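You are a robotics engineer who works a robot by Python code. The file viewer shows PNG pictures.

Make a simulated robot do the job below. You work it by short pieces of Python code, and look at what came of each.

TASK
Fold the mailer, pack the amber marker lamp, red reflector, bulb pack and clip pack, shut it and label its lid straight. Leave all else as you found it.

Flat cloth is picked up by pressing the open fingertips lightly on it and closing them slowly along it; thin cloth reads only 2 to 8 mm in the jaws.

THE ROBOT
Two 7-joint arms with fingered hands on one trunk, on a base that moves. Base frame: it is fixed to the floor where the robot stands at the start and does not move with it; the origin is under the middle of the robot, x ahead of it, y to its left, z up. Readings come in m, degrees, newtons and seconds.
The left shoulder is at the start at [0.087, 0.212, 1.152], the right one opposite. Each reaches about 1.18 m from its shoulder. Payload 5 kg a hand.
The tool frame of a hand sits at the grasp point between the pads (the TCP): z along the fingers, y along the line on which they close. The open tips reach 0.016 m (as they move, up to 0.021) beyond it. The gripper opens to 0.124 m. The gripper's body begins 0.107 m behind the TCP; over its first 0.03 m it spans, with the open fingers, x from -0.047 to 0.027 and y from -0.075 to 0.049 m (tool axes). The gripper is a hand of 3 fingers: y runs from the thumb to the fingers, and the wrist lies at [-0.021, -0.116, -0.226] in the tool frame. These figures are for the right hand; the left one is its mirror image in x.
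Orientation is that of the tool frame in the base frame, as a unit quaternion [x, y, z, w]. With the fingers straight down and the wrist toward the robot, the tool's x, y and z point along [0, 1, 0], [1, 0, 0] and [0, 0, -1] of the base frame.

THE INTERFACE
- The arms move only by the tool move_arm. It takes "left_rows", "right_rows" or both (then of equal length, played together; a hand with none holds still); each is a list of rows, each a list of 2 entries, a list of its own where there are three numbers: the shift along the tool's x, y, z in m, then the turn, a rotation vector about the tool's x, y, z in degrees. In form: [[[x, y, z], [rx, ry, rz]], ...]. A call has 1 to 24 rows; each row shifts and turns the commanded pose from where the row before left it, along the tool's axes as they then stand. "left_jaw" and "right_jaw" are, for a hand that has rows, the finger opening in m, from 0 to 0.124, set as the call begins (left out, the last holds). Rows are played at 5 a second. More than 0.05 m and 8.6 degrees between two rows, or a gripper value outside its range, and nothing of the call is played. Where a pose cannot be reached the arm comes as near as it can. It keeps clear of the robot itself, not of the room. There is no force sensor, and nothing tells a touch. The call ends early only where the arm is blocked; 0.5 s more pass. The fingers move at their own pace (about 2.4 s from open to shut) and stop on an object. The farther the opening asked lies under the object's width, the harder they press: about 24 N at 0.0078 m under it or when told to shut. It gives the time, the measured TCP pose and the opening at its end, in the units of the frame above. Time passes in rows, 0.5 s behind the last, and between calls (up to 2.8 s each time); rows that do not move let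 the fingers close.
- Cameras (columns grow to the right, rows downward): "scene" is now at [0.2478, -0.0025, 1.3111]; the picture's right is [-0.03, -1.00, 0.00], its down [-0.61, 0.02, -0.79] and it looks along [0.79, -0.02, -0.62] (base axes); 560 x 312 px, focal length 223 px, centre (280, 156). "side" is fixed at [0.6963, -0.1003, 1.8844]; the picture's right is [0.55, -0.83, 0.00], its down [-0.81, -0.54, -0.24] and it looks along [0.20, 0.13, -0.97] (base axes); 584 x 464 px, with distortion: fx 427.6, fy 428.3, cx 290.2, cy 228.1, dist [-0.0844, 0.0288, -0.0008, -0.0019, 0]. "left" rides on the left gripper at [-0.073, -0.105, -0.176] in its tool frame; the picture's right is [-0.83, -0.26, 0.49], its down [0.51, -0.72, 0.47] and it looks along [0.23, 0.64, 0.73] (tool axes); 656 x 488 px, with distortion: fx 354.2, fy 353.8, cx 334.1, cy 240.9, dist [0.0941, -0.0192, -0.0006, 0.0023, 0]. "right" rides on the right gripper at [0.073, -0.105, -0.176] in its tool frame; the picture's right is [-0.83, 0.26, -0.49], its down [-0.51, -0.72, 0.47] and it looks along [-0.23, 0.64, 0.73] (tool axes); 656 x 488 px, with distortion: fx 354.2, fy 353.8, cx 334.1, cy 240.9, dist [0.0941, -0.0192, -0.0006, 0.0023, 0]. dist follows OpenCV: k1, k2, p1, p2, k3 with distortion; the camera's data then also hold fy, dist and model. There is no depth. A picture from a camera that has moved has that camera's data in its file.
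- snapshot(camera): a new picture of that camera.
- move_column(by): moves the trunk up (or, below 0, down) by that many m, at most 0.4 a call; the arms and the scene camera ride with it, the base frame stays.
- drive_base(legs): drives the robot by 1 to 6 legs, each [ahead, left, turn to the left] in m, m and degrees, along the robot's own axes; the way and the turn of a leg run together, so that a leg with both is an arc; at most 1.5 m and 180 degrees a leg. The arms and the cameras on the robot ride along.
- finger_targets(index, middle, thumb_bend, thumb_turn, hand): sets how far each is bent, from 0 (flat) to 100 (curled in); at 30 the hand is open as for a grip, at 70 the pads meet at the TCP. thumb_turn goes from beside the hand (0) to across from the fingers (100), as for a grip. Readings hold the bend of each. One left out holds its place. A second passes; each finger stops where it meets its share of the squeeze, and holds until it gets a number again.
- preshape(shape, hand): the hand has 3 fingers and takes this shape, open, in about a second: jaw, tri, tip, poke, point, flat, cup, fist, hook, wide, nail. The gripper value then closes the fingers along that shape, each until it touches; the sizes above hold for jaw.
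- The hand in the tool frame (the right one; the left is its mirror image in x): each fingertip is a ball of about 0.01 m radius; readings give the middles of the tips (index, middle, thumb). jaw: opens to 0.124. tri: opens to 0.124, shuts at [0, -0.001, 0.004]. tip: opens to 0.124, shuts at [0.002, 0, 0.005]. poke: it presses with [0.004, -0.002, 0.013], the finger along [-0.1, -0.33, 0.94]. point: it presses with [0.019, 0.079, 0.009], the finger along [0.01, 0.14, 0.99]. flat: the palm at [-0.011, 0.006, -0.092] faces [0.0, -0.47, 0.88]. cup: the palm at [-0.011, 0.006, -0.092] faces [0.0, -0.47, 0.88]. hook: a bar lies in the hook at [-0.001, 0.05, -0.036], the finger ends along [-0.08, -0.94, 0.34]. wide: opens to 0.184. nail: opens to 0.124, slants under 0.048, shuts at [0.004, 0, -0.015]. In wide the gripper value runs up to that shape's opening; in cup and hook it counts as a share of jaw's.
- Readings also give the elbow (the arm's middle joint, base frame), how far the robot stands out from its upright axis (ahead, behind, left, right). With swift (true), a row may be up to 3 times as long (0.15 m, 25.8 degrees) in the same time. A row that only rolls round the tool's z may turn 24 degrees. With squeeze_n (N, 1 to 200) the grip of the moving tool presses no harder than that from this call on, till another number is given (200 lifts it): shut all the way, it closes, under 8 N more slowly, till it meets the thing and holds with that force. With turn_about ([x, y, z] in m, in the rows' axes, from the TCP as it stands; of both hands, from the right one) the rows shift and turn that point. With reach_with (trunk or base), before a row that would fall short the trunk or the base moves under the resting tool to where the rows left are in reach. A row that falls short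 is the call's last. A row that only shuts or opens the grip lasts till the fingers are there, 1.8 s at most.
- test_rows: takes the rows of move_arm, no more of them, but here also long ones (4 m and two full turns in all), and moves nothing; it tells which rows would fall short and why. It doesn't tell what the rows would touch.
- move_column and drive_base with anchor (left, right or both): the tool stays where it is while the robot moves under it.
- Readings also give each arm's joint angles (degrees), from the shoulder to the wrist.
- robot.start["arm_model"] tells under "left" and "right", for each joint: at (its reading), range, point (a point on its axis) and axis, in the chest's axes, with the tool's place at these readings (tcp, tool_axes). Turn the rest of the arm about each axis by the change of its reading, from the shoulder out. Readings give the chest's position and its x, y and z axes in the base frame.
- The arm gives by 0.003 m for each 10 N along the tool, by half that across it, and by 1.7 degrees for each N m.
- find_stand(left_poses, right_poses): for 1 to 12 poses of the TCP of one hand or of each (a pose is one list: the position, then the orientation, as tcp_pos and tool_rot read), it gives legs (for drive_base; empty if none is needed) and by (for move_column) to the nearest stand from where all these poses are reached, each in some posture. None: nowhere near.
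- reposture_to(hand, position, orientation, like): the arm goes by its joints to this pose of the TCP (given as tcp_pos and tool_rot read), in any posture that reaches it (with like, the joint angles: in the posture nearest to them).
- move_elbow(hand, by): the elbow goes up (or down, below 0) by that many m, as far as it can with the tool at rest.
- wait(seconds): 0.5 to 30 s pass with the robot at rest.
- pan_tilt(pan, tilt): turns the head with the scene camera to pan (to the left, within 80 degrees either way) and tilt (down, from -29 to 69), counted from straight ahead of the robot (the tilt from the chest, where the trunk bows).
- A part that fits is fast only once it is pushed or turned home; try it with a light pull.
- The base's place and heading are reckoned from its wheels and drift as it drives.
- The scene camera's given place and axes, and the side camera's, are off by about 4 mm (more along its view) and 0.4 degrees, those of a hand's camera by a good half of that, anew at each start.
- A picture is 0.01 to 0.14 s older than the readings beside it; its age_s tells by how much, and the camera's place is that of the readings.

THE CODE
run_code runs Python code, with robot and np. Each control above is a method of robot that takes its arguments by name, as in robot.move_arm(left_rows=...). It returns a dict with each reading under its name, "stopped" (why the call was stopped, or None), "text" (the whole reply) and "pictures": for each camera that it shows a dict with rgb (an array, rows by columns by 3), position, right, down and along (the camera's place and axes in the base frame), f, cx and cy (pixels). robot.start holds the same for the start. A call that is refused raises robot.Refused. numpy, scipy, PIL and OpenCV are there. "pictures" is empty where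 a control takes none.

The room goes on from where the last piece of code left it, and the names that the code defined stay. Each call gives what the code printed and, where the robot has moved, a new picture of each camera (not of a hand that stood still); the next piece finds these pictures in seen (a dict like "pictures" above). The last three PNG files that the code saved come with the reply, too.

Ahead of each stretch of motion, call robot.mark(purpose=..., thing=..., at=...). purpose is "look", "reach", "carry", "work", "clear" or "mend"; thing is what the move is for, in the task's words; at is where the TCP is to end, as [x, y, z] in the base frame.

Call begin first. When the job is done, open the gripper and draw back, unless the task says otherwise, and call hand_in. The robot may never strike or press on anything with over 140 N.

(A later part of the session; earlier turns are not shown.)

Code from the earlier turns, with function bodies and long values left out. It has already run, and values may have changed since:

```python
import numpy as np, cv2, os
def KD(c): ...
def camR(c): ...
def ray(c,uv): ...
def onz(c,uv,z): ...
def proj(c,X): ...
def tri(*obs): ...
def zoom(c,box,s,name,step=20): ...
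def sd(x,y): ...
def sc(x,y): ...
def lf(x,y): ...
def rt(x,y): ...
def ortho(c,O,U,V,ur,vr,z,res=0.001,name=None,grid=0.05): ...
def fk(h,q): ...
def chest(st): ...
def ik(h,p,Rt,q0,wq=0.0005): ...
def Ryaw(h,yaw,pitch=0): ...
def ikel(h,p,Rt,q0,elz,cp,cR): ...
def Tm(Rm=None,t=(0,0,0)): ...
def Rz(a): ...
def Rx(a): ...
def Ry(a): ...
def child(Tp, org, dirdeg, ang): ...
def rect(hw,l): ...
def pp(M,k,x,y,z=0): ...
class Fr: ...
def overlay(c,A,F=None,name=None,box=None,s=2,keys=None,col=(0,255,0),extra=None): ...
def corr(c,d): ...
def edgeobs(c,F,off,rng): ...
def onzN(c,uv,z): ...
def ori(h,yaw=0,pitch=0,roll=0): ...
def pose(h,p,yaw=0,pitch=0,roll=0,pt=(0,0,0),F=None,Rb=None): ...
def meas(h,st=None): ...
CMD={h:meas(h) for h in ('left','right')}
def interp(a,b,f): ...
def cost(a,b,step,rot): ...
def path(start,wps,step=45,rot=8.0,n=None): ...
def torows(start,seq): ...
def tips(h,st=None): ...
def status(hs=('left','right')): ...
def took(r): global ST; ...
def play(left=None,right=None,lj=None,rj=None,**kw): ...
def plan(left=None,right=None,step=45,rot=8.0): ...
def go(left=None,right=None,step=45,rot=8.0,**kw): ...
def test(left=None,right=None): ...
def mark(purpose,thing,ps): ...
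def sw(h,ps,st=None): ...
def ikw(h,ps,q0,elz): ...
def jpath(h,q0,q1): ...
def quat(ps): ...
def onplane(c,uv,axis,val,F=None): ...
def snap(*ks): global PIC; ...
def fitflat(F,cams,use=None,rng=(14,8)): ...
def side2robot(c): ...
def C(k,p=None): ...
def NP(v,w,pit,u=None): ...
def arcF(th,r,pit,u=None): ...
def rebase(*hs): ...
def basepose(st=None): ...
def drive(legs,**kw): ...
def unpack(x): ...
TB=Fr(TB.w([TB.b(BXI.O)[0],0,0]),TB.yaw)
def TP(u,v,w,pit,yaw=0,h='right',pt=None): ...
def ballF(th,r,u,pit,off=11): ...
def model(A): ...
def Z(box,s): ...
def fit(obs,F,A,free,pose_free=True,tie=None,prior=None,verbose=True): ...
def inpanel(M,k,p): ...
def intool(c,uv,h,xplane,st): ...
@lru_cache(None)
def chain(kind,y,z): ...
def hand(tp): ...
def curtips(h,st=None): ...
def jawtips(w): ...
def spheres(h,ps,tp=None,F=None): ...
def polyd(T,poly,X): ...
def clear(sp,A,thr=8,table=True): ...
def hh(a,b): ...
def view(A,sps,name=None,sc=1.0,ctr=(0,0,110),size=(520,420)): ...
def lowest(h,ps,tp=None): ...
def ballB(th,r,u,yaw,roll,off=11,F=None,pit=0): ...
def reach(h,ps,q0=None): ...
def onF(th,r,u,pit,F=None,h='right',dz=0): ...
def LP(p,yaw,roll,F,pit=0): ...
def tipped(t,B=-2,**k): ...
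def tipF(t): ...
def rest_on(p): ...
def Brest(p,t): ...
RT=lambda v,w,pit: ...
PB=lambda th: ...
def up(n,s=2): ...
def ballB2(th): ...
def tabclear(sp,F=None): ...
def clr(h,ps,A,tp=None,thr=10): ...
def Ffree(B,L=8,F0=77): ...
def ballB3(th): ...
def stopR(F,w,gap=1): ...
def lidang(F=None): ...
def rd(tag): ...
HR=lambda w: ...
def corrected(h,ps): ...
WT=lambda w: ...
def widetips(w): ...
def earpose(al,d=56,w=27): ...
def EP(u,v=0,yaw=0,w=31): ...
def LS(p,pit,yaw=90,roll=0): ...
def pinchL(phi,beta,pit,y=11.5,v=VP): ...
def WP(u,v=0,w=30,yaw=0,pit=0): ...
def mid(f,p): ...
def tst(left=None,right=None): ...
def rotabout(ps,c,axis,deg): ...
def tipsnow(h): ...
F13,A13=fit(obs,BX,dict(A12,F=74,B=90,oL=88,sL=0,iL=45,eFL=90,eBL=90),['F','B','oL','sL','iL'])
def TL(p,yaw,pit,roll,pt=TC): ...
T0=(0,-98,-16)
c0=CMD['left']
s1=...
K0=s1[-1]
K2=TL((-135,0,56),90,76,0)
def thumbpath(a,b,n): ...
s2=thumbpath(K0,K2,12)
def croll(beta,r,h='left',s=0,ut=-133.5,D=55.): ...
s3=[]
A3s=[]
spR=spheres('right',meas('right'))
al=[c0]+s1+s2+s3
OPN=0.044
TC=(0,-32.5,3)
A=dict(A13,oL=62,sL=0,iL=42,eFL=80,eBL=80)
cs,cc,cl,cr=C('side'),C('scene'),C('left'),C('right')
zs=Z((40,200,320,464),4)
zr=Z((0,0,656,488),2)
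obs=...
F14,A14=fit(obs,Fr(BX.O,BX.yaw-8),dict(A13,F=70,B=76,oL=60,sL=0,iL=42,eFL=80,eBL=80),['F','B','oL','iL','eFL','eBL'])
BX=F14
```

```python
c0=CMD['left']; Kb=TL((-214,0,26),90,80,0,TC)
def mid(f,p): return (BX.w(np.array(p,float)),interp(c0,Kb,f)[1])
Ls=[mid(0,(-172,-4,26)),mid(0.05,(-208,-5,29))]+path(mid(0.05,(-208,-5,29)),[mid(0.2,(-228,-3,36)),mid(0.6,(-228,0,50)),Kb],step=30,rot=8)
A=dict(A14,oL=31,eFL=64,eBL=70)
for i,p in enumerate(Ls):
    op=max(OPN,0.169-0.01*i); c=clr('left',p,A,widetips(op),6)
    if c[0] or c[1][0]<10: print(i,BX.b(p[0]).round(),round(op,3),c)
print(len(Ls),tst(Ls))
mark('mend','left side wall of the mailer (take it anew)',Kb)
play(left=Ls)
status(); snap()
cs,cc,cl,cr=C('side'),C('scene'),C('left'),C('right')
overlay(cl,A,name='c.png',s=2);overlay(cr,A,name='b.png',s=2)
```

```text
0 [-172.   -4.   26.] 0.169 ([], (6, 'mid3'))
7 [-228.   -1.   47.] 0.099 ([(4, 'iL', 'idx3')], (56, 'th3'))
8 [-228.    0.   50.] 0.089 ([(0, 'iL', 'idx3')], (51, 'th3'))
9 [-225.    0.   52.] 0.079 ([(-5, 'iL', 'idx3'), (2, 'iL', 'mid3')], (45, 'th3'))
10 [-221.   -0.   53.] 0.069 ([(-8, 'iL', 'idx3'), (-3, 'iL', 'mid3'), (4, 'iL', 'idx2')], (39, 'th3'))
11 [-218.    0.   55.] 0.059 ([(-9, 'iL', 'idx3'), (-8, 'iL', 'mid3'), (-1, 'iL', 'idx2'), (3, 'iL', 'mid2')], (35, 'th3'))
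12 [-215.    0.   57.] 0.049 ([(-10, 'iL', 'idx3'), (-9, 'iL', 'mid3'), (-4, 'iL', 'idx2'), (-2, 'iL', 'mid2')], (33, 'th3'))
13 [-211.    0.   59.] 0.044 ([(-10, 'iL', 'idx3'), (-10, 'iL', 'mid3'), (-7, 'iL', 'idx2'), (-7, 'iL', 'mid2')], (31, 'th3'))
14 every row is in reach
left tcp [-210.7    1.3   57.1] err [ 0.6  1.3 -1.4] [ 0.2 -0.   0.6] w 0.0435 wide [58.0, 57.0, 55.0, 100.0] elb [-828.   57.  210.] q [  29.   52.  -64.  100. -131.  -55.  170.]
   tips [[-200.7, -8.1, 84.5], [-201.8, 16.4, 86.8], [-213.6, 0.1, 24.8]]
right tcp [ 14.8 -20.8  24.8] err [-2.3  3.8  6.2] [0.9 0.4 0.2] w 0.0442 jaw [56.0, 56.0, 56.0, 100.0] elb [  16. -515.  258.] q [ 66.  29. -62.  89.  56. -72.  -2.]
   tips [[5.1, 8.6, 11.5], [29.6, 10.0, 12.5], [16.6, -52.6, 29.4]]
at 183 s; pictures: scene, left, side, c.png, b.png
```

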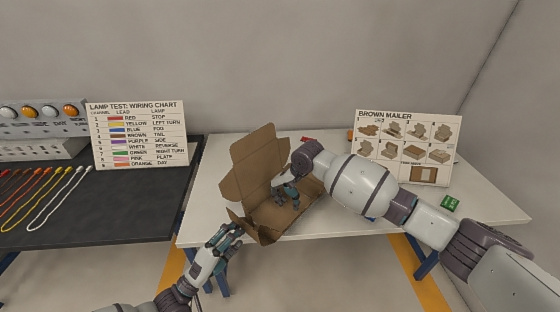

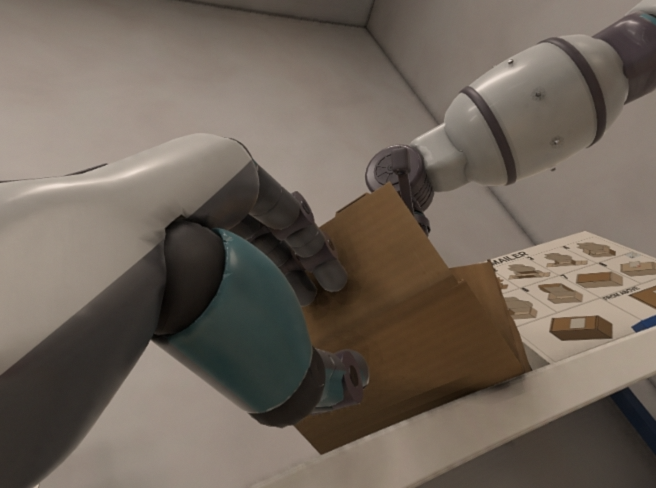

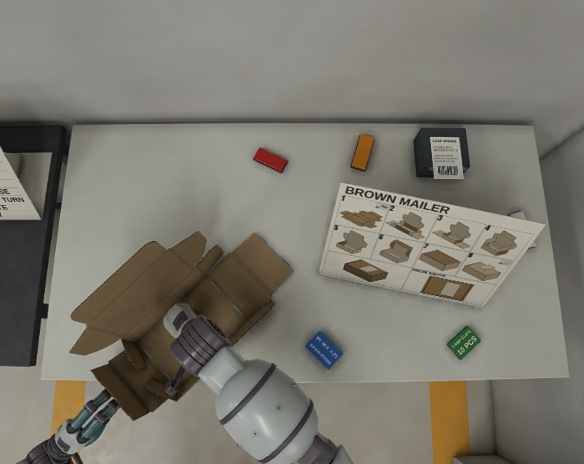

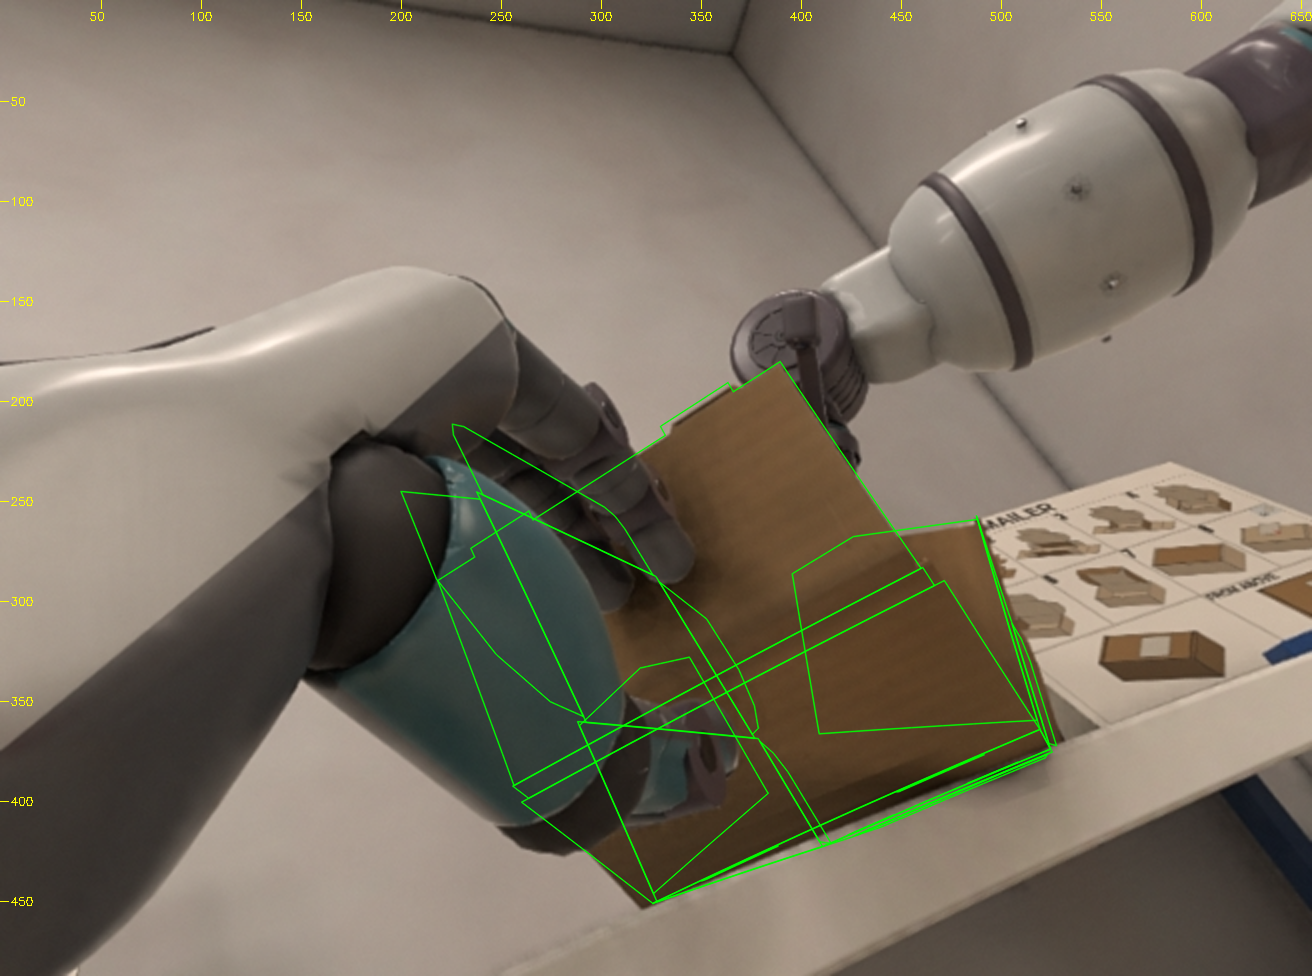

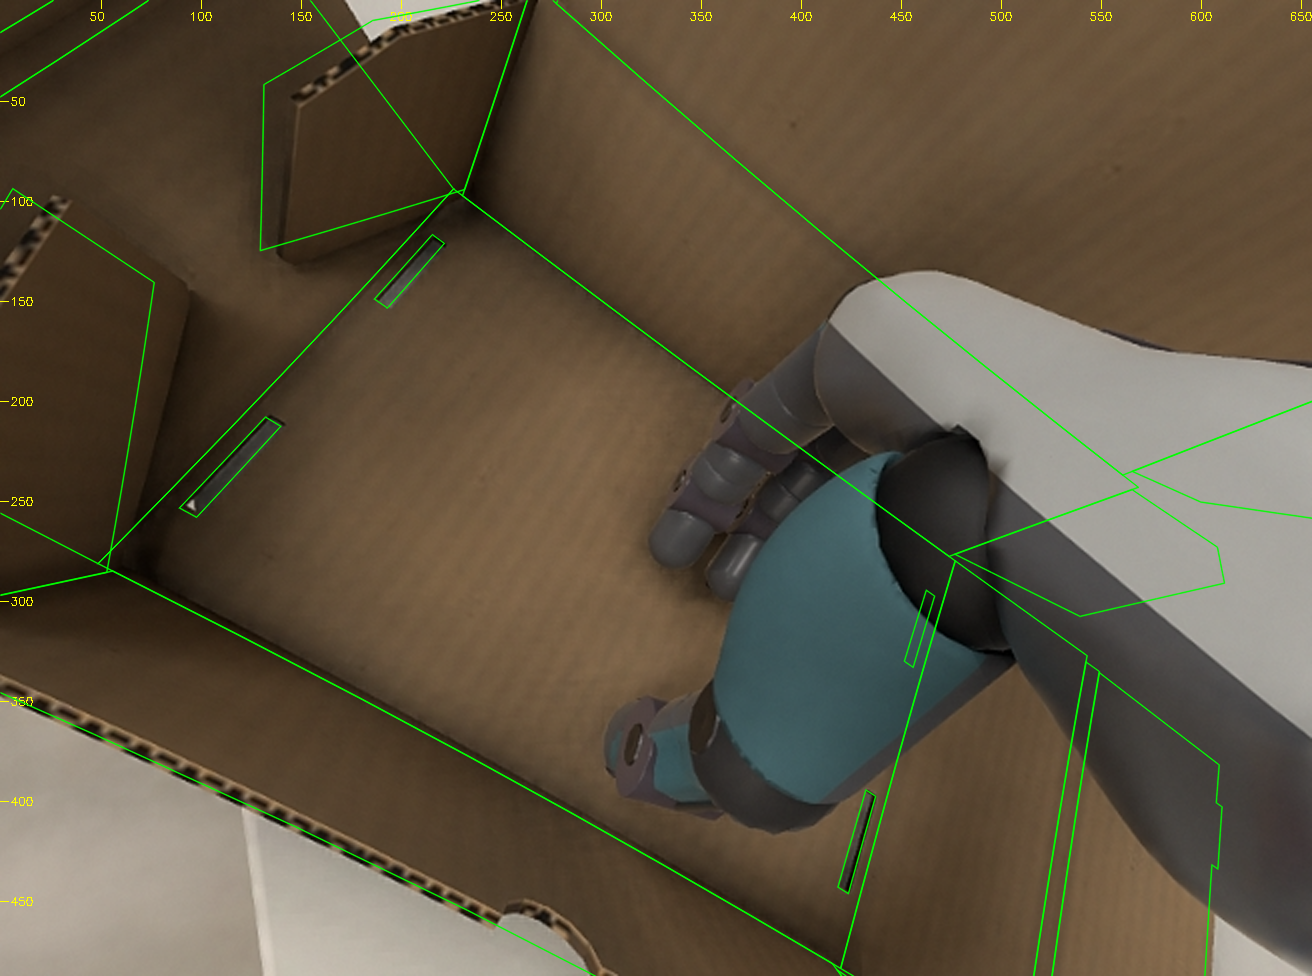

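```python
s2=[TL((u,0,w),90,p,0,TC) for u,w,p in ((-194,30,79),(-175,35,78),(-158,42,76),(-144,50,73),(-135,56,69))]
s3=[];A3s=[]
for beta,r in ((46,34),(56,36),(66,37),(76,38),(86,39),(96,41),(106,43),(116,45),(126,48),(134,52)):
    (ut,wt),pit,Pf=croll(beta,r,ut=-133.5,D=65.); s3.append(TL((ut,0,wt),90,pit,0,TC)); A3s.append(dict(A14,oL=89,sL=0,iL=beta,eFL=90,eBL=90)); print(beta,round(wt),round(pit),Pf.round(),hh(spheres('left',s3[-1],jawtips(OPN)),spheres('right',meas('right'))))
al=[CMD['left']]+s2+s3; print([round(float(cost(al[i],al[i+1],50,8.6)),2) for i in range(len(al)-1)])
Ls=s2+path(s2[-1],s3,step=14,rot=7)
print(len(Ls),tst(Ls))
mark('work','left inner wall of the mailer',Ls[-1])
play(left=Ls)
status(); snap()
cs,cc,cl,cr=C('side'),C('scene'),C('left'),C('right')
A=A3s[-1]
overlay(cl,A,name='c.png',s=2);overlay(cr,A,name='b.png',s=2)
```

```text
46 57 65 [-104.  115.] (80, 'mid3', 'palm')
56 59 58 [-97. 113.] (73, 'mid3', 'palm')
66 59 52 [-92. 109.] (68, 'mid3', 'palm')
76 58 46 [-87. 103.] (64, 'mid3', 'palm')
86 56 41 [-83.  97.] (60, 'mid2', 'palm')
96 55 35 [-79.  90.] (55, 'mid2', 'palm')
106 51 31 [-77.  82.] (52, 'mid2', 'palm')
116 44 29 [-76.  74.] (52, 'mid2', 'palm')
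126 34 29 [-76.  64.] (54, 'mid2', 'palm')
134 25 30 [-76.  55.] (55, 'mid2', 'idx1')
[0.42, 0.4, 0.39, 0.35, 0.47, 0.44, 0.82, 0.72, 0.68, 0.61, 0.66, 0.49, 0.2, 0.19, 0.18]
13 every row is in reach
left tcp [-108.6   -1.5   74.5] err [-1.9 -1.5 30.7] [ 0.3 -5.5  0.1] w 0.0536 wide [51.0, 48.0, 55.0, 100.0] elb [-718. -153.   57.] q [  16.   16.  -12.  115. -132.   45.  150.]
   tips [[-74.4, -9.3, 91.9], [-69.8, 15.0, 95.0], [-133.9, -1.4, 53.1]]
right tcp [ 15.2 -22.9  25.3] err [-1.9  1.7  6.7] [ 1.3 -0.  -0.2] w 0.046 jaw [54.0, 56.0, 56.0, 100.0] elb [  12. -515.  255.] q [ 66.  29. -62.  88.  56. -72.  -2.]
   tips [[5.4, 7.6, 12.2], [30.3, 7.9, 13.3], [16.7, -54.7, 29.7]]
at 187 s; pictures: scene, left, side, c.png, b.png
```

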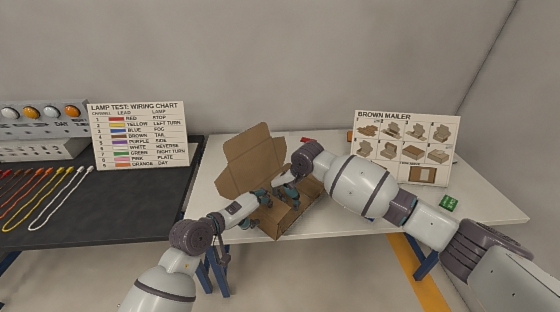

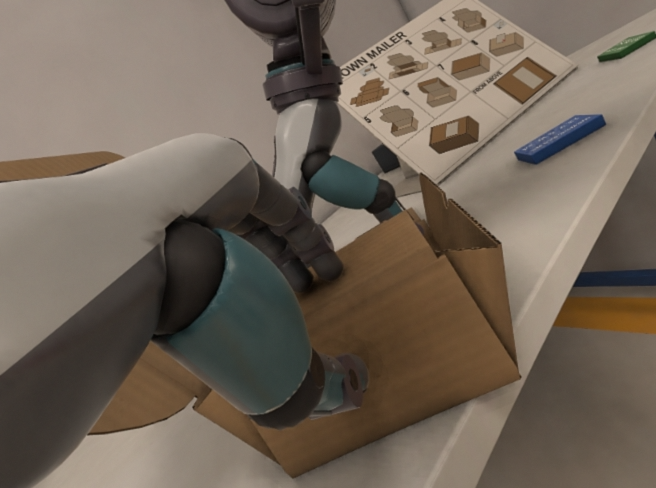

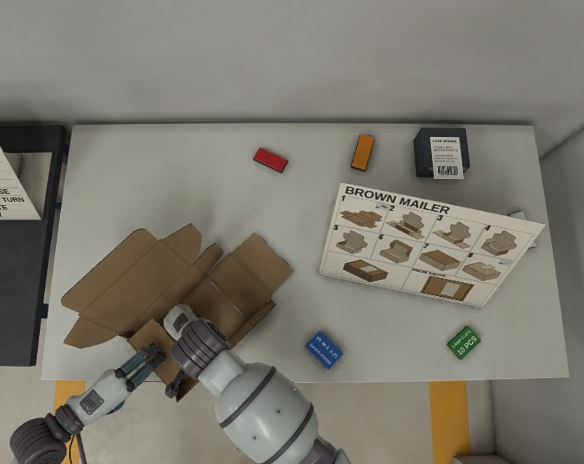

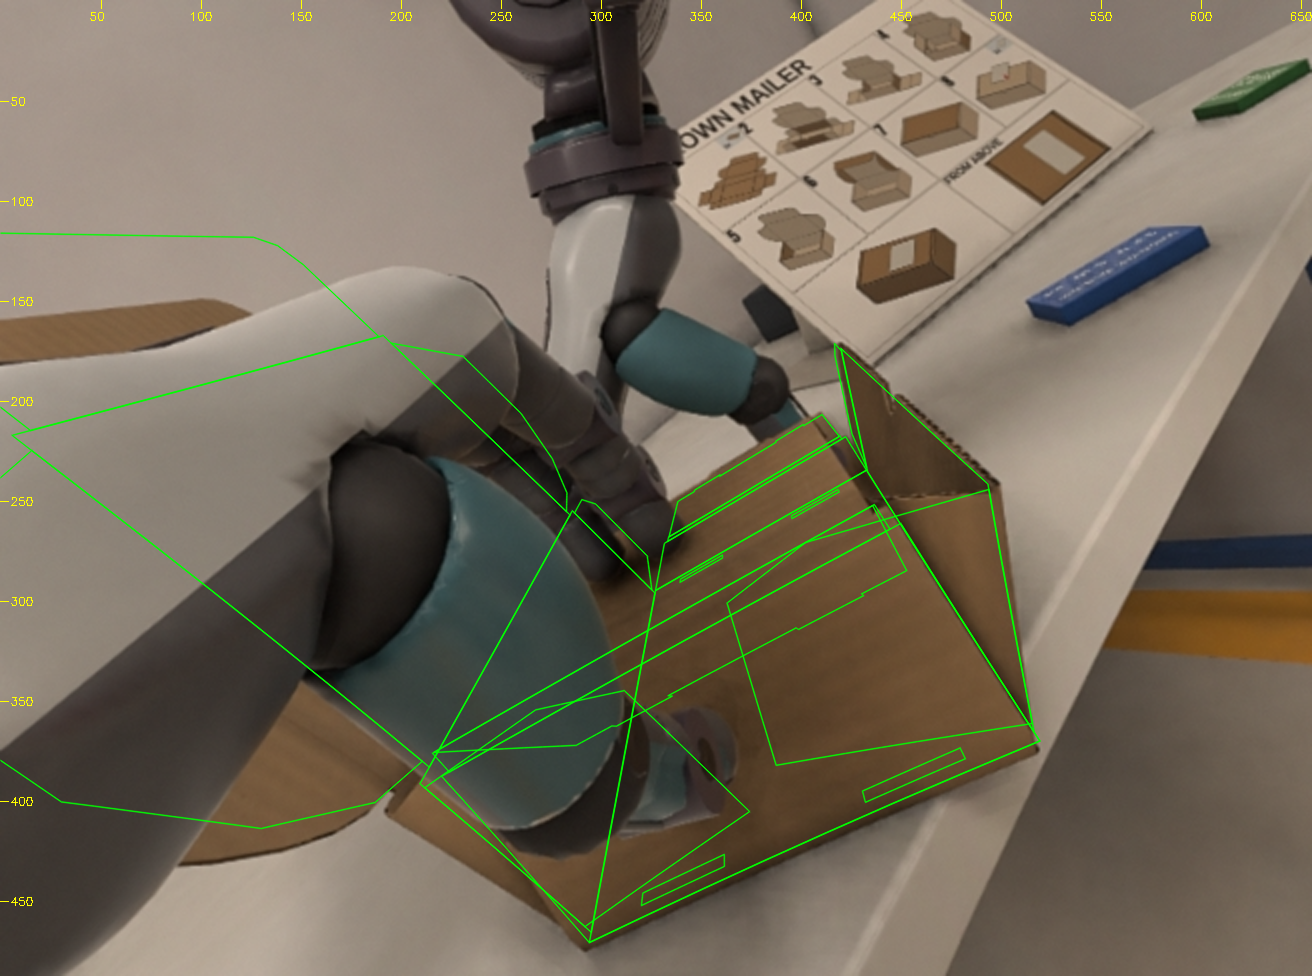

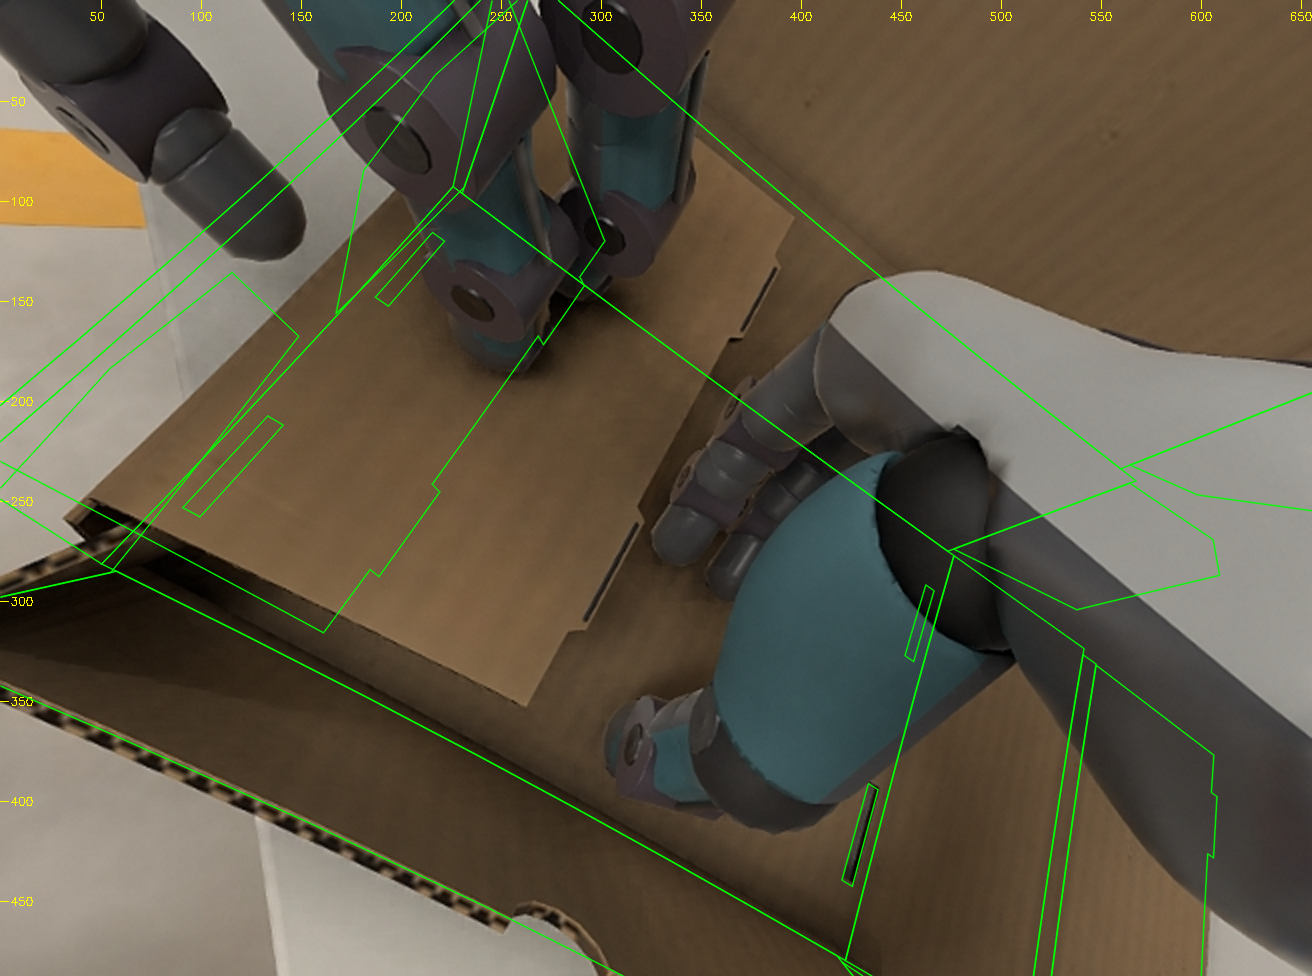

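```python
PJ={k:C(k) for k in ('side','scene','left','right')}
m=meas('left'); tgt=(m[0]+BX.R@np.array([0,0,0.001]),m[1])
mark('mend','left inner wall of the mailer (ease the jam)',tgt)
play(left=path(CMD['left'],[tgt],n=2))
status(); snap()
cs,cc,cl,cr=C('side'),C('scene'),C('left'),C('right')
zoom(cl,(0,0,656,488),2,'c.png',50); zoom(cr,(0,0,656,488),2,'b.png',50); zoom(cs,(40,200,320,464),4,'a.png')
```

```text
left tcp [-105.4   -0.9   86.8] err [ 3.2  0.6 11.3] [ 0.8 -1.5  0.2] w 0.0388 wide [65.0, 68.0, 55.0, 100.0] elb [-716. -152.   56.] q [  16.   16.  -12.  117. -132.   45.  150.]
   tips [[-87.3, -9.8, 95.9], [-91.8, 13.8, 97.3], [-130.1, -0.6, 64.7]]
right tcp [ 15.1 -21.2  24.3] err [-2.1  3.4  5.7] [1.1 0.  0.2] w 0.0447 jaw [56.0, 56.0, 56.0, 100.0] elb [  14. -518.  256.] q [ 66.  30. -62.  89.  56. -72.  -2.]
   tips [[5.2, 7.5, 10.3], [30.0, 9.6, 12.1], [16.8, -52.9, 28.8]]
at 188 s; pictures: scene, left, side, c.png, b.png, a.png
```

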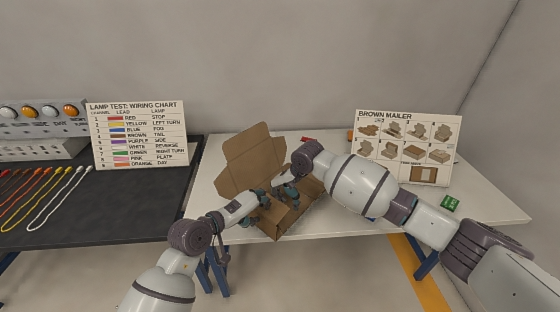

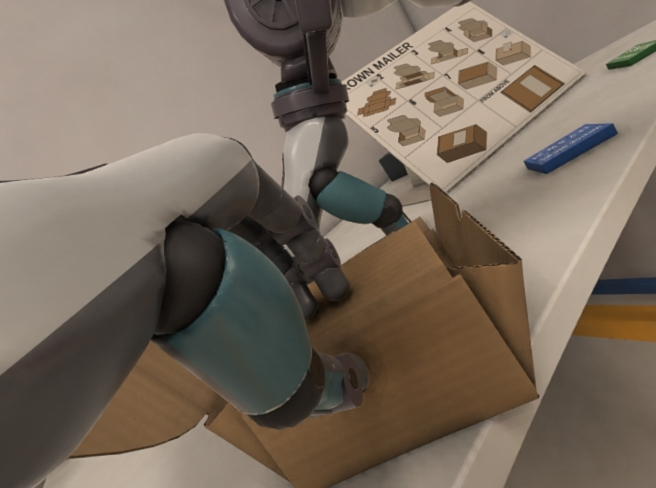

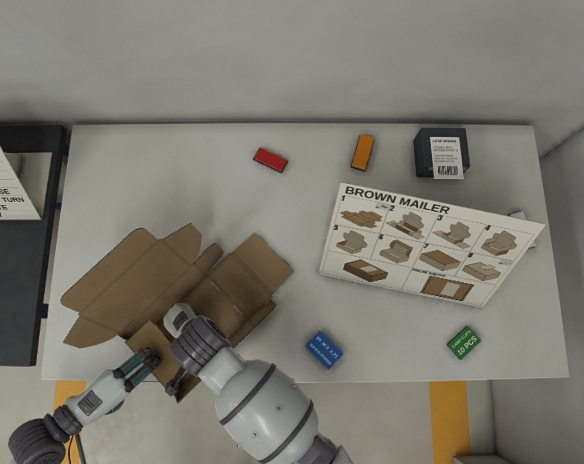

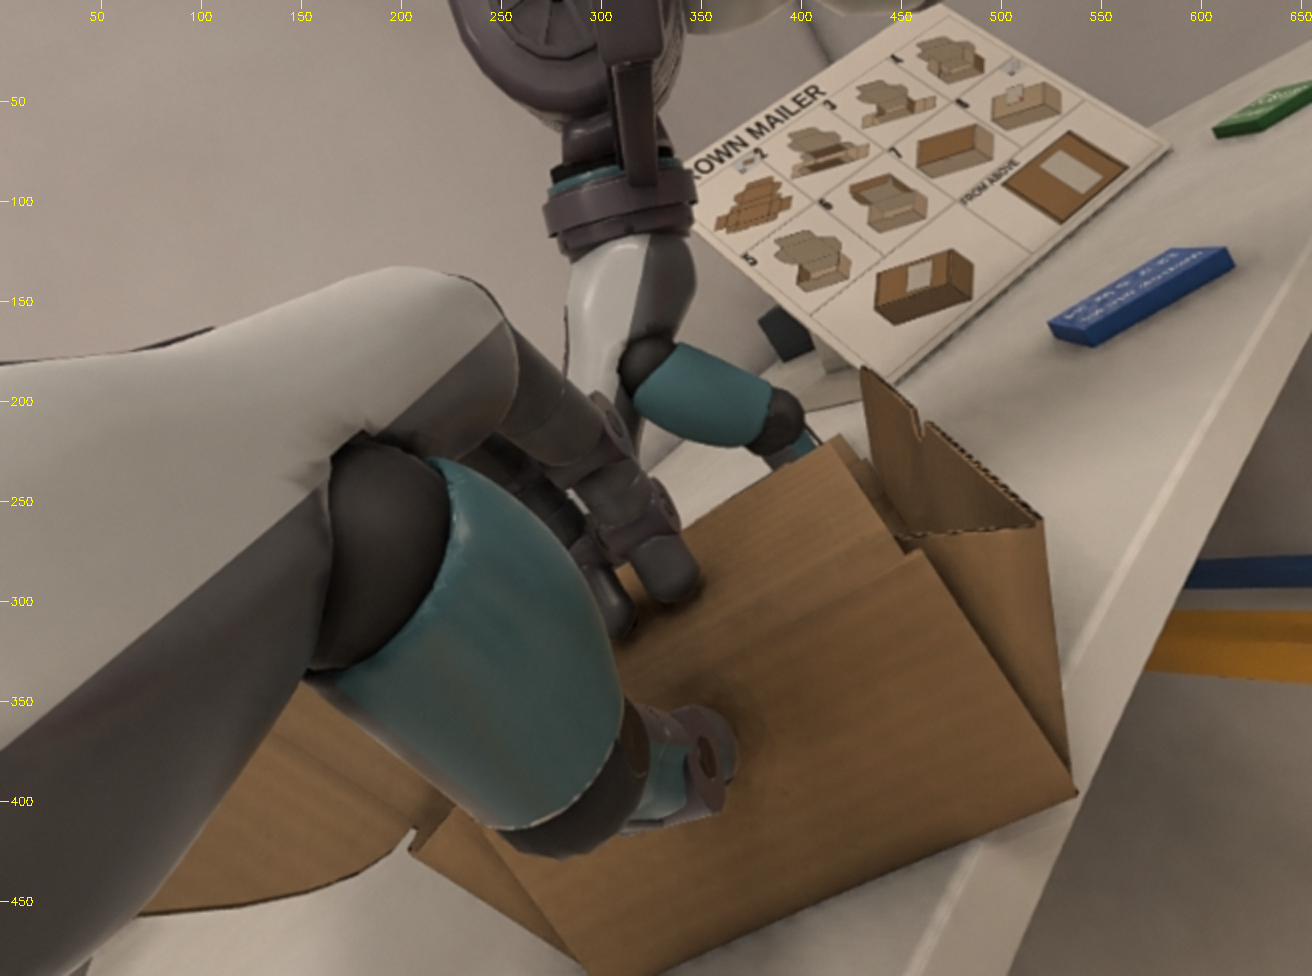

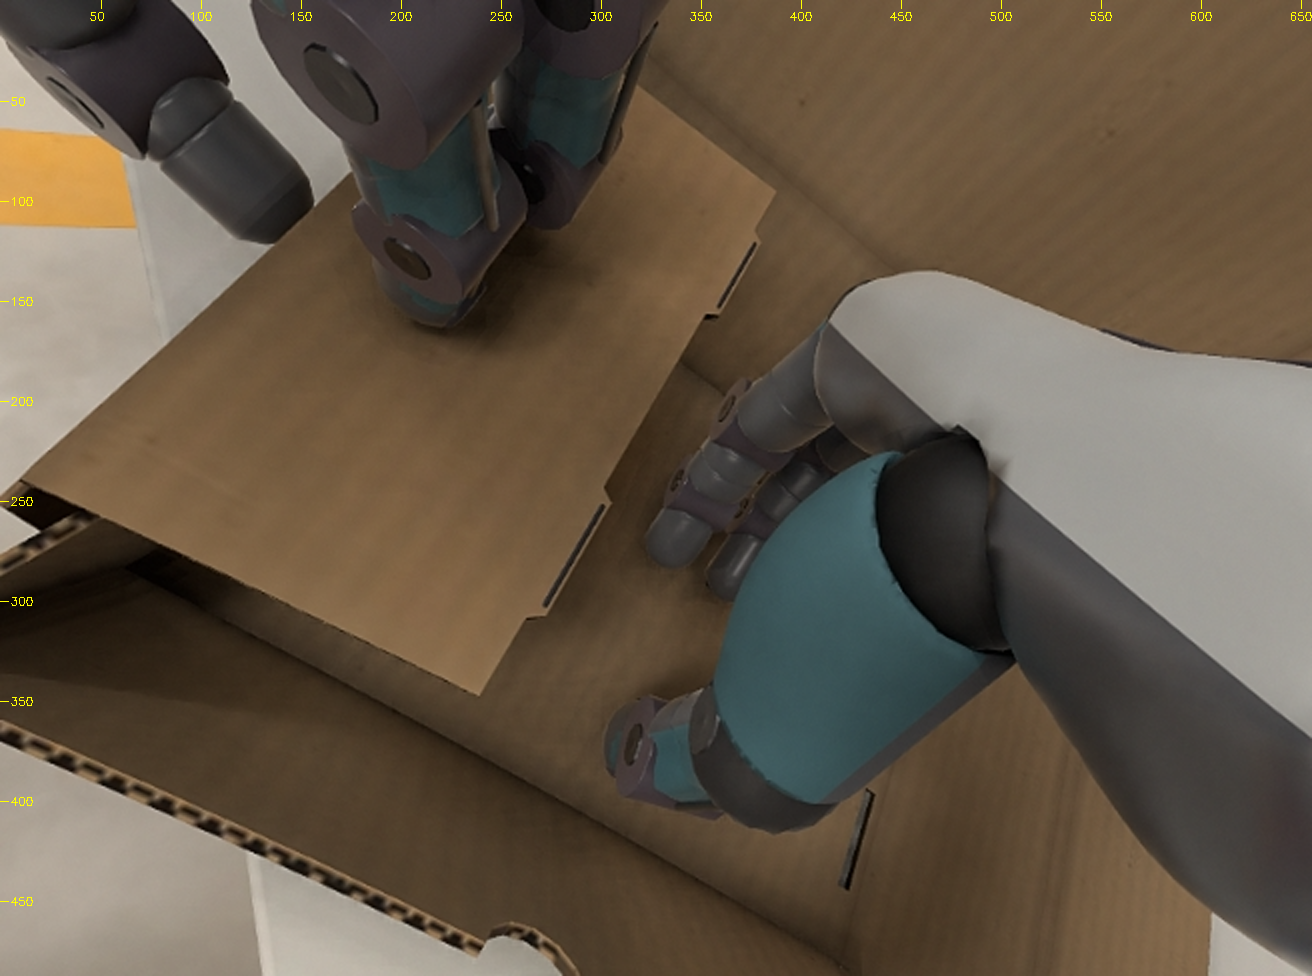

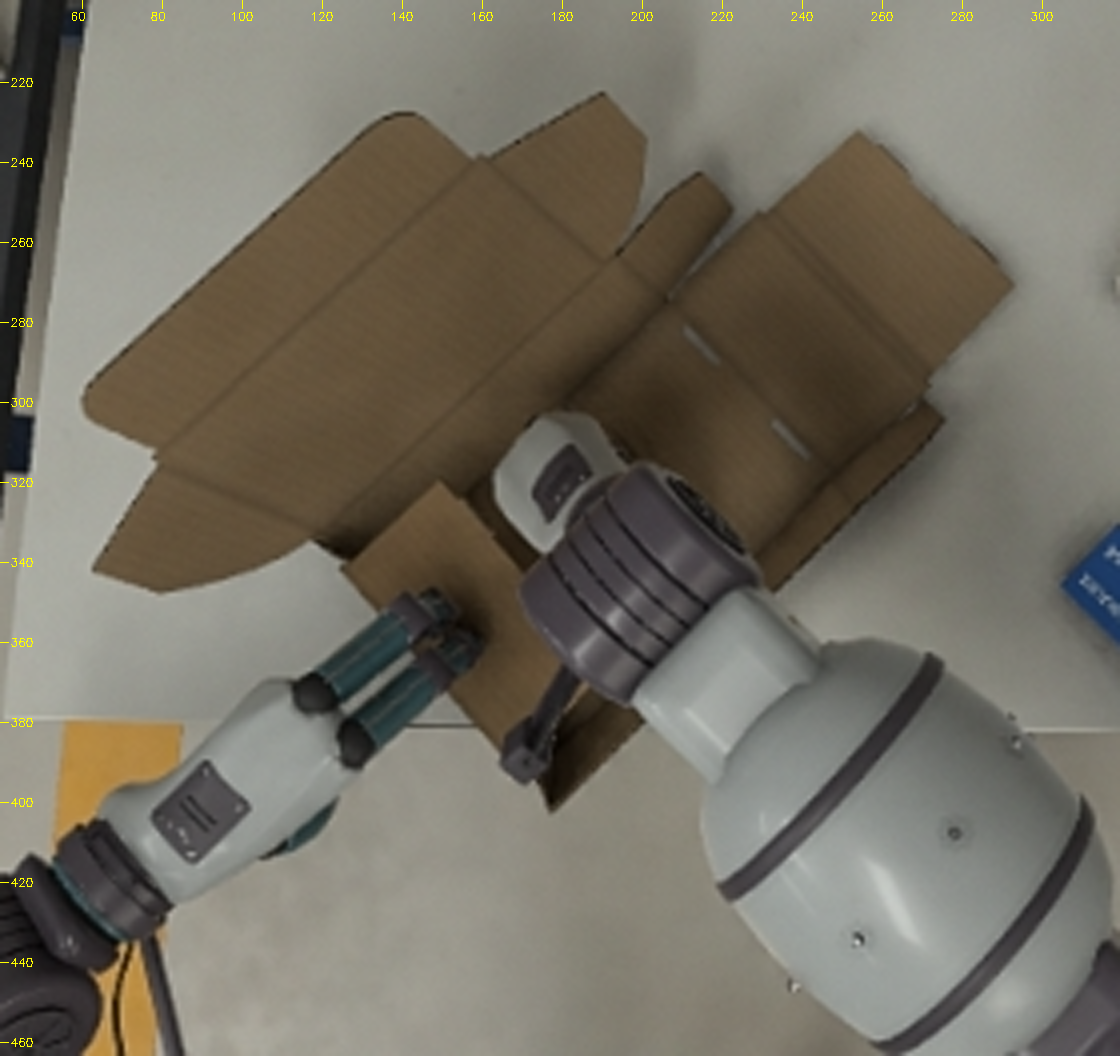

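```python
zs=Z((40,200,320,464),4); zr=Z((0,0,656,488),2)
obs=[(cs,zs(1015,286),'iR',(70.5,73.7)),(cs,zs(857,131),'iR',(-70.5,73.7)),(cs,zs(945,420),'eFR',(59,72)),(cs,zs(603,92),'dR',(-119,66.7)),(cs,zs(93,570),'dL',(119,66.7)),(cs,zs(792,439),'base',(114.2,-41)),(cs,zs(702,344),'base',(114.2,41)),(cs,zs(551,811),'F',(117.5,76)),(cs,zs(441,481),'iL',(70.5,73.7)),(cs,zs(341,569),'iL',(73.5,0)),
(cr,zr(857,838),'base',(114.2,-41)),(cr,zr(480,696),'iL',(-70.5,73.7)),(cr,zr(776,191),'iL',(70.5,73.7)),(cr,zr(22,482),'iL',(-73.5,0)),
(cl,zr(836,435),'iL',(-70.5,73.7)),(cl,zr(918,549),'oL',(-77,76.5)),(cl,zr(1078,794),'oL',(-77,0)),(cl,zr(1042,518),'F',(117.5,76)),(cl,zr(410,849),'B',(-117.5,76.5))]
F15,A15=fit(obs,BX,dict(A14,F=66,B=62,oL=93,sL=5,iL=80,eFL=105,eBL=105),['F','B','L','oL','sL','iL'])
BX=F15; status(); print(TB.b(BX.O).round(),BX.yaw-TB.yaw,tipsnow('left'))
overlay(cl,A15,name='c.png',s=2);overlay(cr,A15,name='b.png',s=2)
```

```text
dpose [-0.3 -0.3 -0.1] {'F': 68.4, 'B': 70.4, 'L': 1.4, 'oL': 97.2, 'sL': -4.1, 'iL': 79.7} res [0.2 0.7 0.5 0.3 0.3 0.5 0.6 1.  0.1 1.2 1.1 1.2 1.1 1.3 2.6 0.3 1.7 0.7 1.5]
left tcp [-105.1   -0.7   86.8] err [ 3.2  0.6 11.3] [ 0.8 -1.5  0.2] w 0.0388 wide [65.0, 68.0, 55.0, 100.0] elb [-715. -153.   56.] q [  16.   16.  -12.  117. -132.   45.  150.]
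   tips [[-87.0, -9.6, 95.9], [-91.5, 14.0, 97.3], [-129.8, -0.5, 64.7]]
right tcp [ 15.5 -20.9  24.3] err [-2.1  3.4  5.7] [1.1 0.  0.2] w 0.0447 jaw [56.0, 56.0, 56.0, 100.0] elb [  15. -517.  256.] q [ 66.  30. -62.  89.  56. -72.  -2.]
   tips [[5.5, 7.8, 10.3], [30.3, 10.0, 12.1], [17.2, -52.6, 28.8]]
[ 19. 120.   0.] 44.95707979365886 [[ -88.   -9.   84.]
 [ -92.   15.   85.]
 [-131.   -0.   54.]]
at 188 s; pictures: scene, side, c.png, b.png
```

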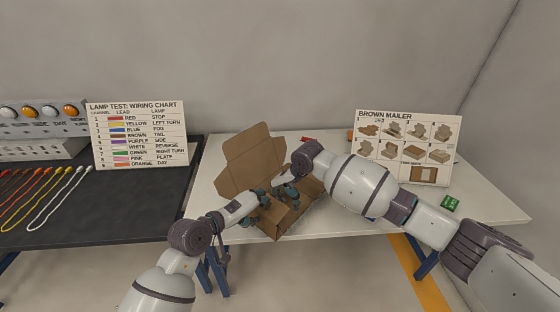

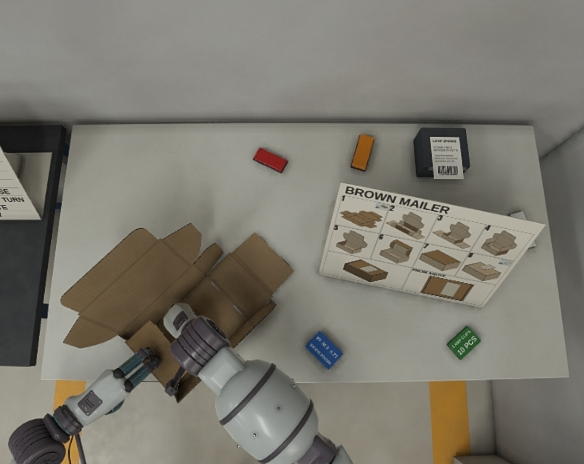

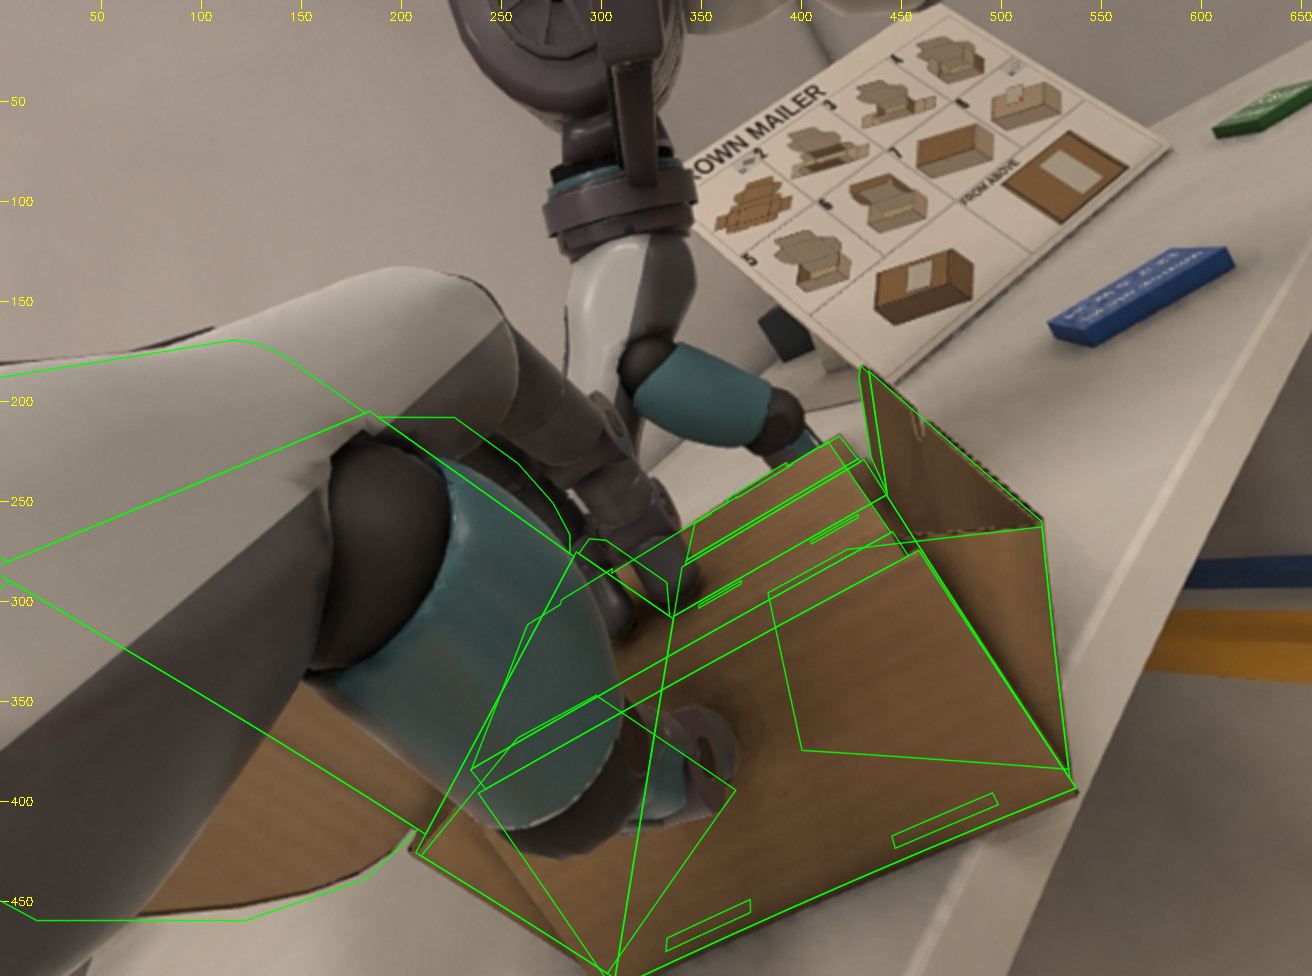

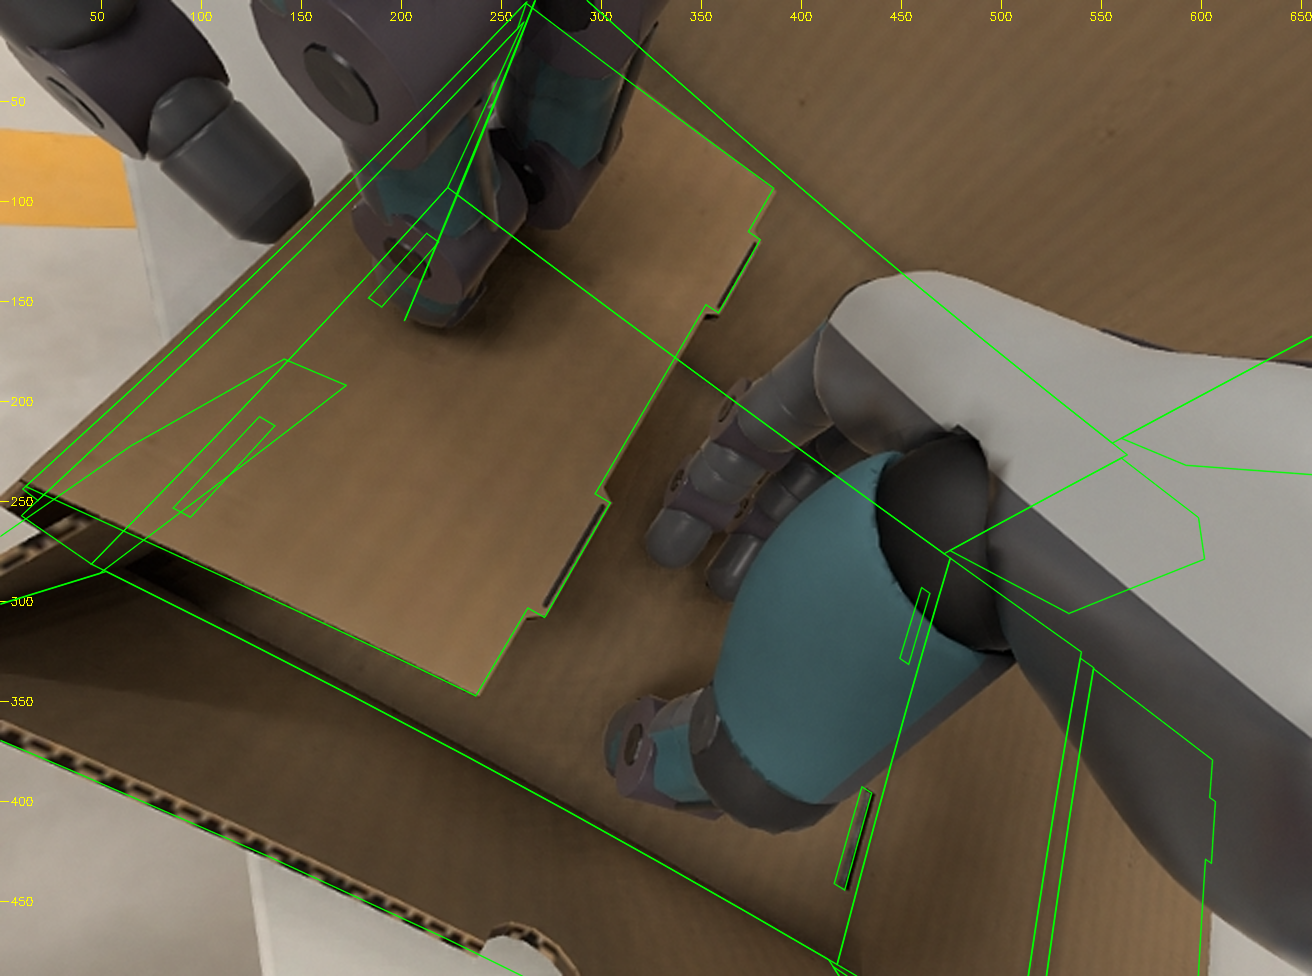

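```python
(ut,wt),pit,Pf=croll(77,39,ut=-135,D=65.); print(ut,wt,pit,Pf)
LC=TL((ut,0,wt),90,pit,0,TC)
play(left=path(CMD['left'],[(CMD['left'][0]+BX.R@np.array([-0.001,0,0.012]),CMD['left'][1]),LC],n=3))
status(); snap()
cs,cc,cl,cr=C('side'),C('scene'),C('left'),C('right')
A=dict(A15,oL=88,sL=0,iL=77,eFL=90,eBL=90)
overlay(cl,A,name='c.png',s=2);overlay(cr,A,name='b.png',s=2); zoom(cl,(400,200,540,330),7,'d.png',10)
```

```text
-135 60.89391484895535 42.36465188754168 [-85.474  102.9912]
left tcp [-109.4    1.9   87.8] err [3.6 1.9 2.8] [ 0.6 -0.1  0.6] w 0.0422 wide [56.0, 59.0, 57.0, 100.0] elb [-737. -156.   61.] q [  14.   18.  -12.  116. -124.   37.  144.]
   tips [[-83.0, -6.3, 105.1], [-85.6, 17.2, 103.0], [-131.8, 1.9, 63.4]]
right tcp [ 15.  -20.4  24.3] err [-2.5  3.8  5.7] [0.8 0.1 0.3] w 0.0446 jaw [56.0, 56.0, 56.0, 100.0] elb [  17. -515.  258.] q [ 66.  29. -62.  89.  56. -73.  -2.]
   tips [[5.1, 8.1, 11.7], [29.7, 10.4, 12.0], [16.8, -52.2, 29.0]]
at 189 s; pictures: scene, left, side, c.png, b.png, d.png
```

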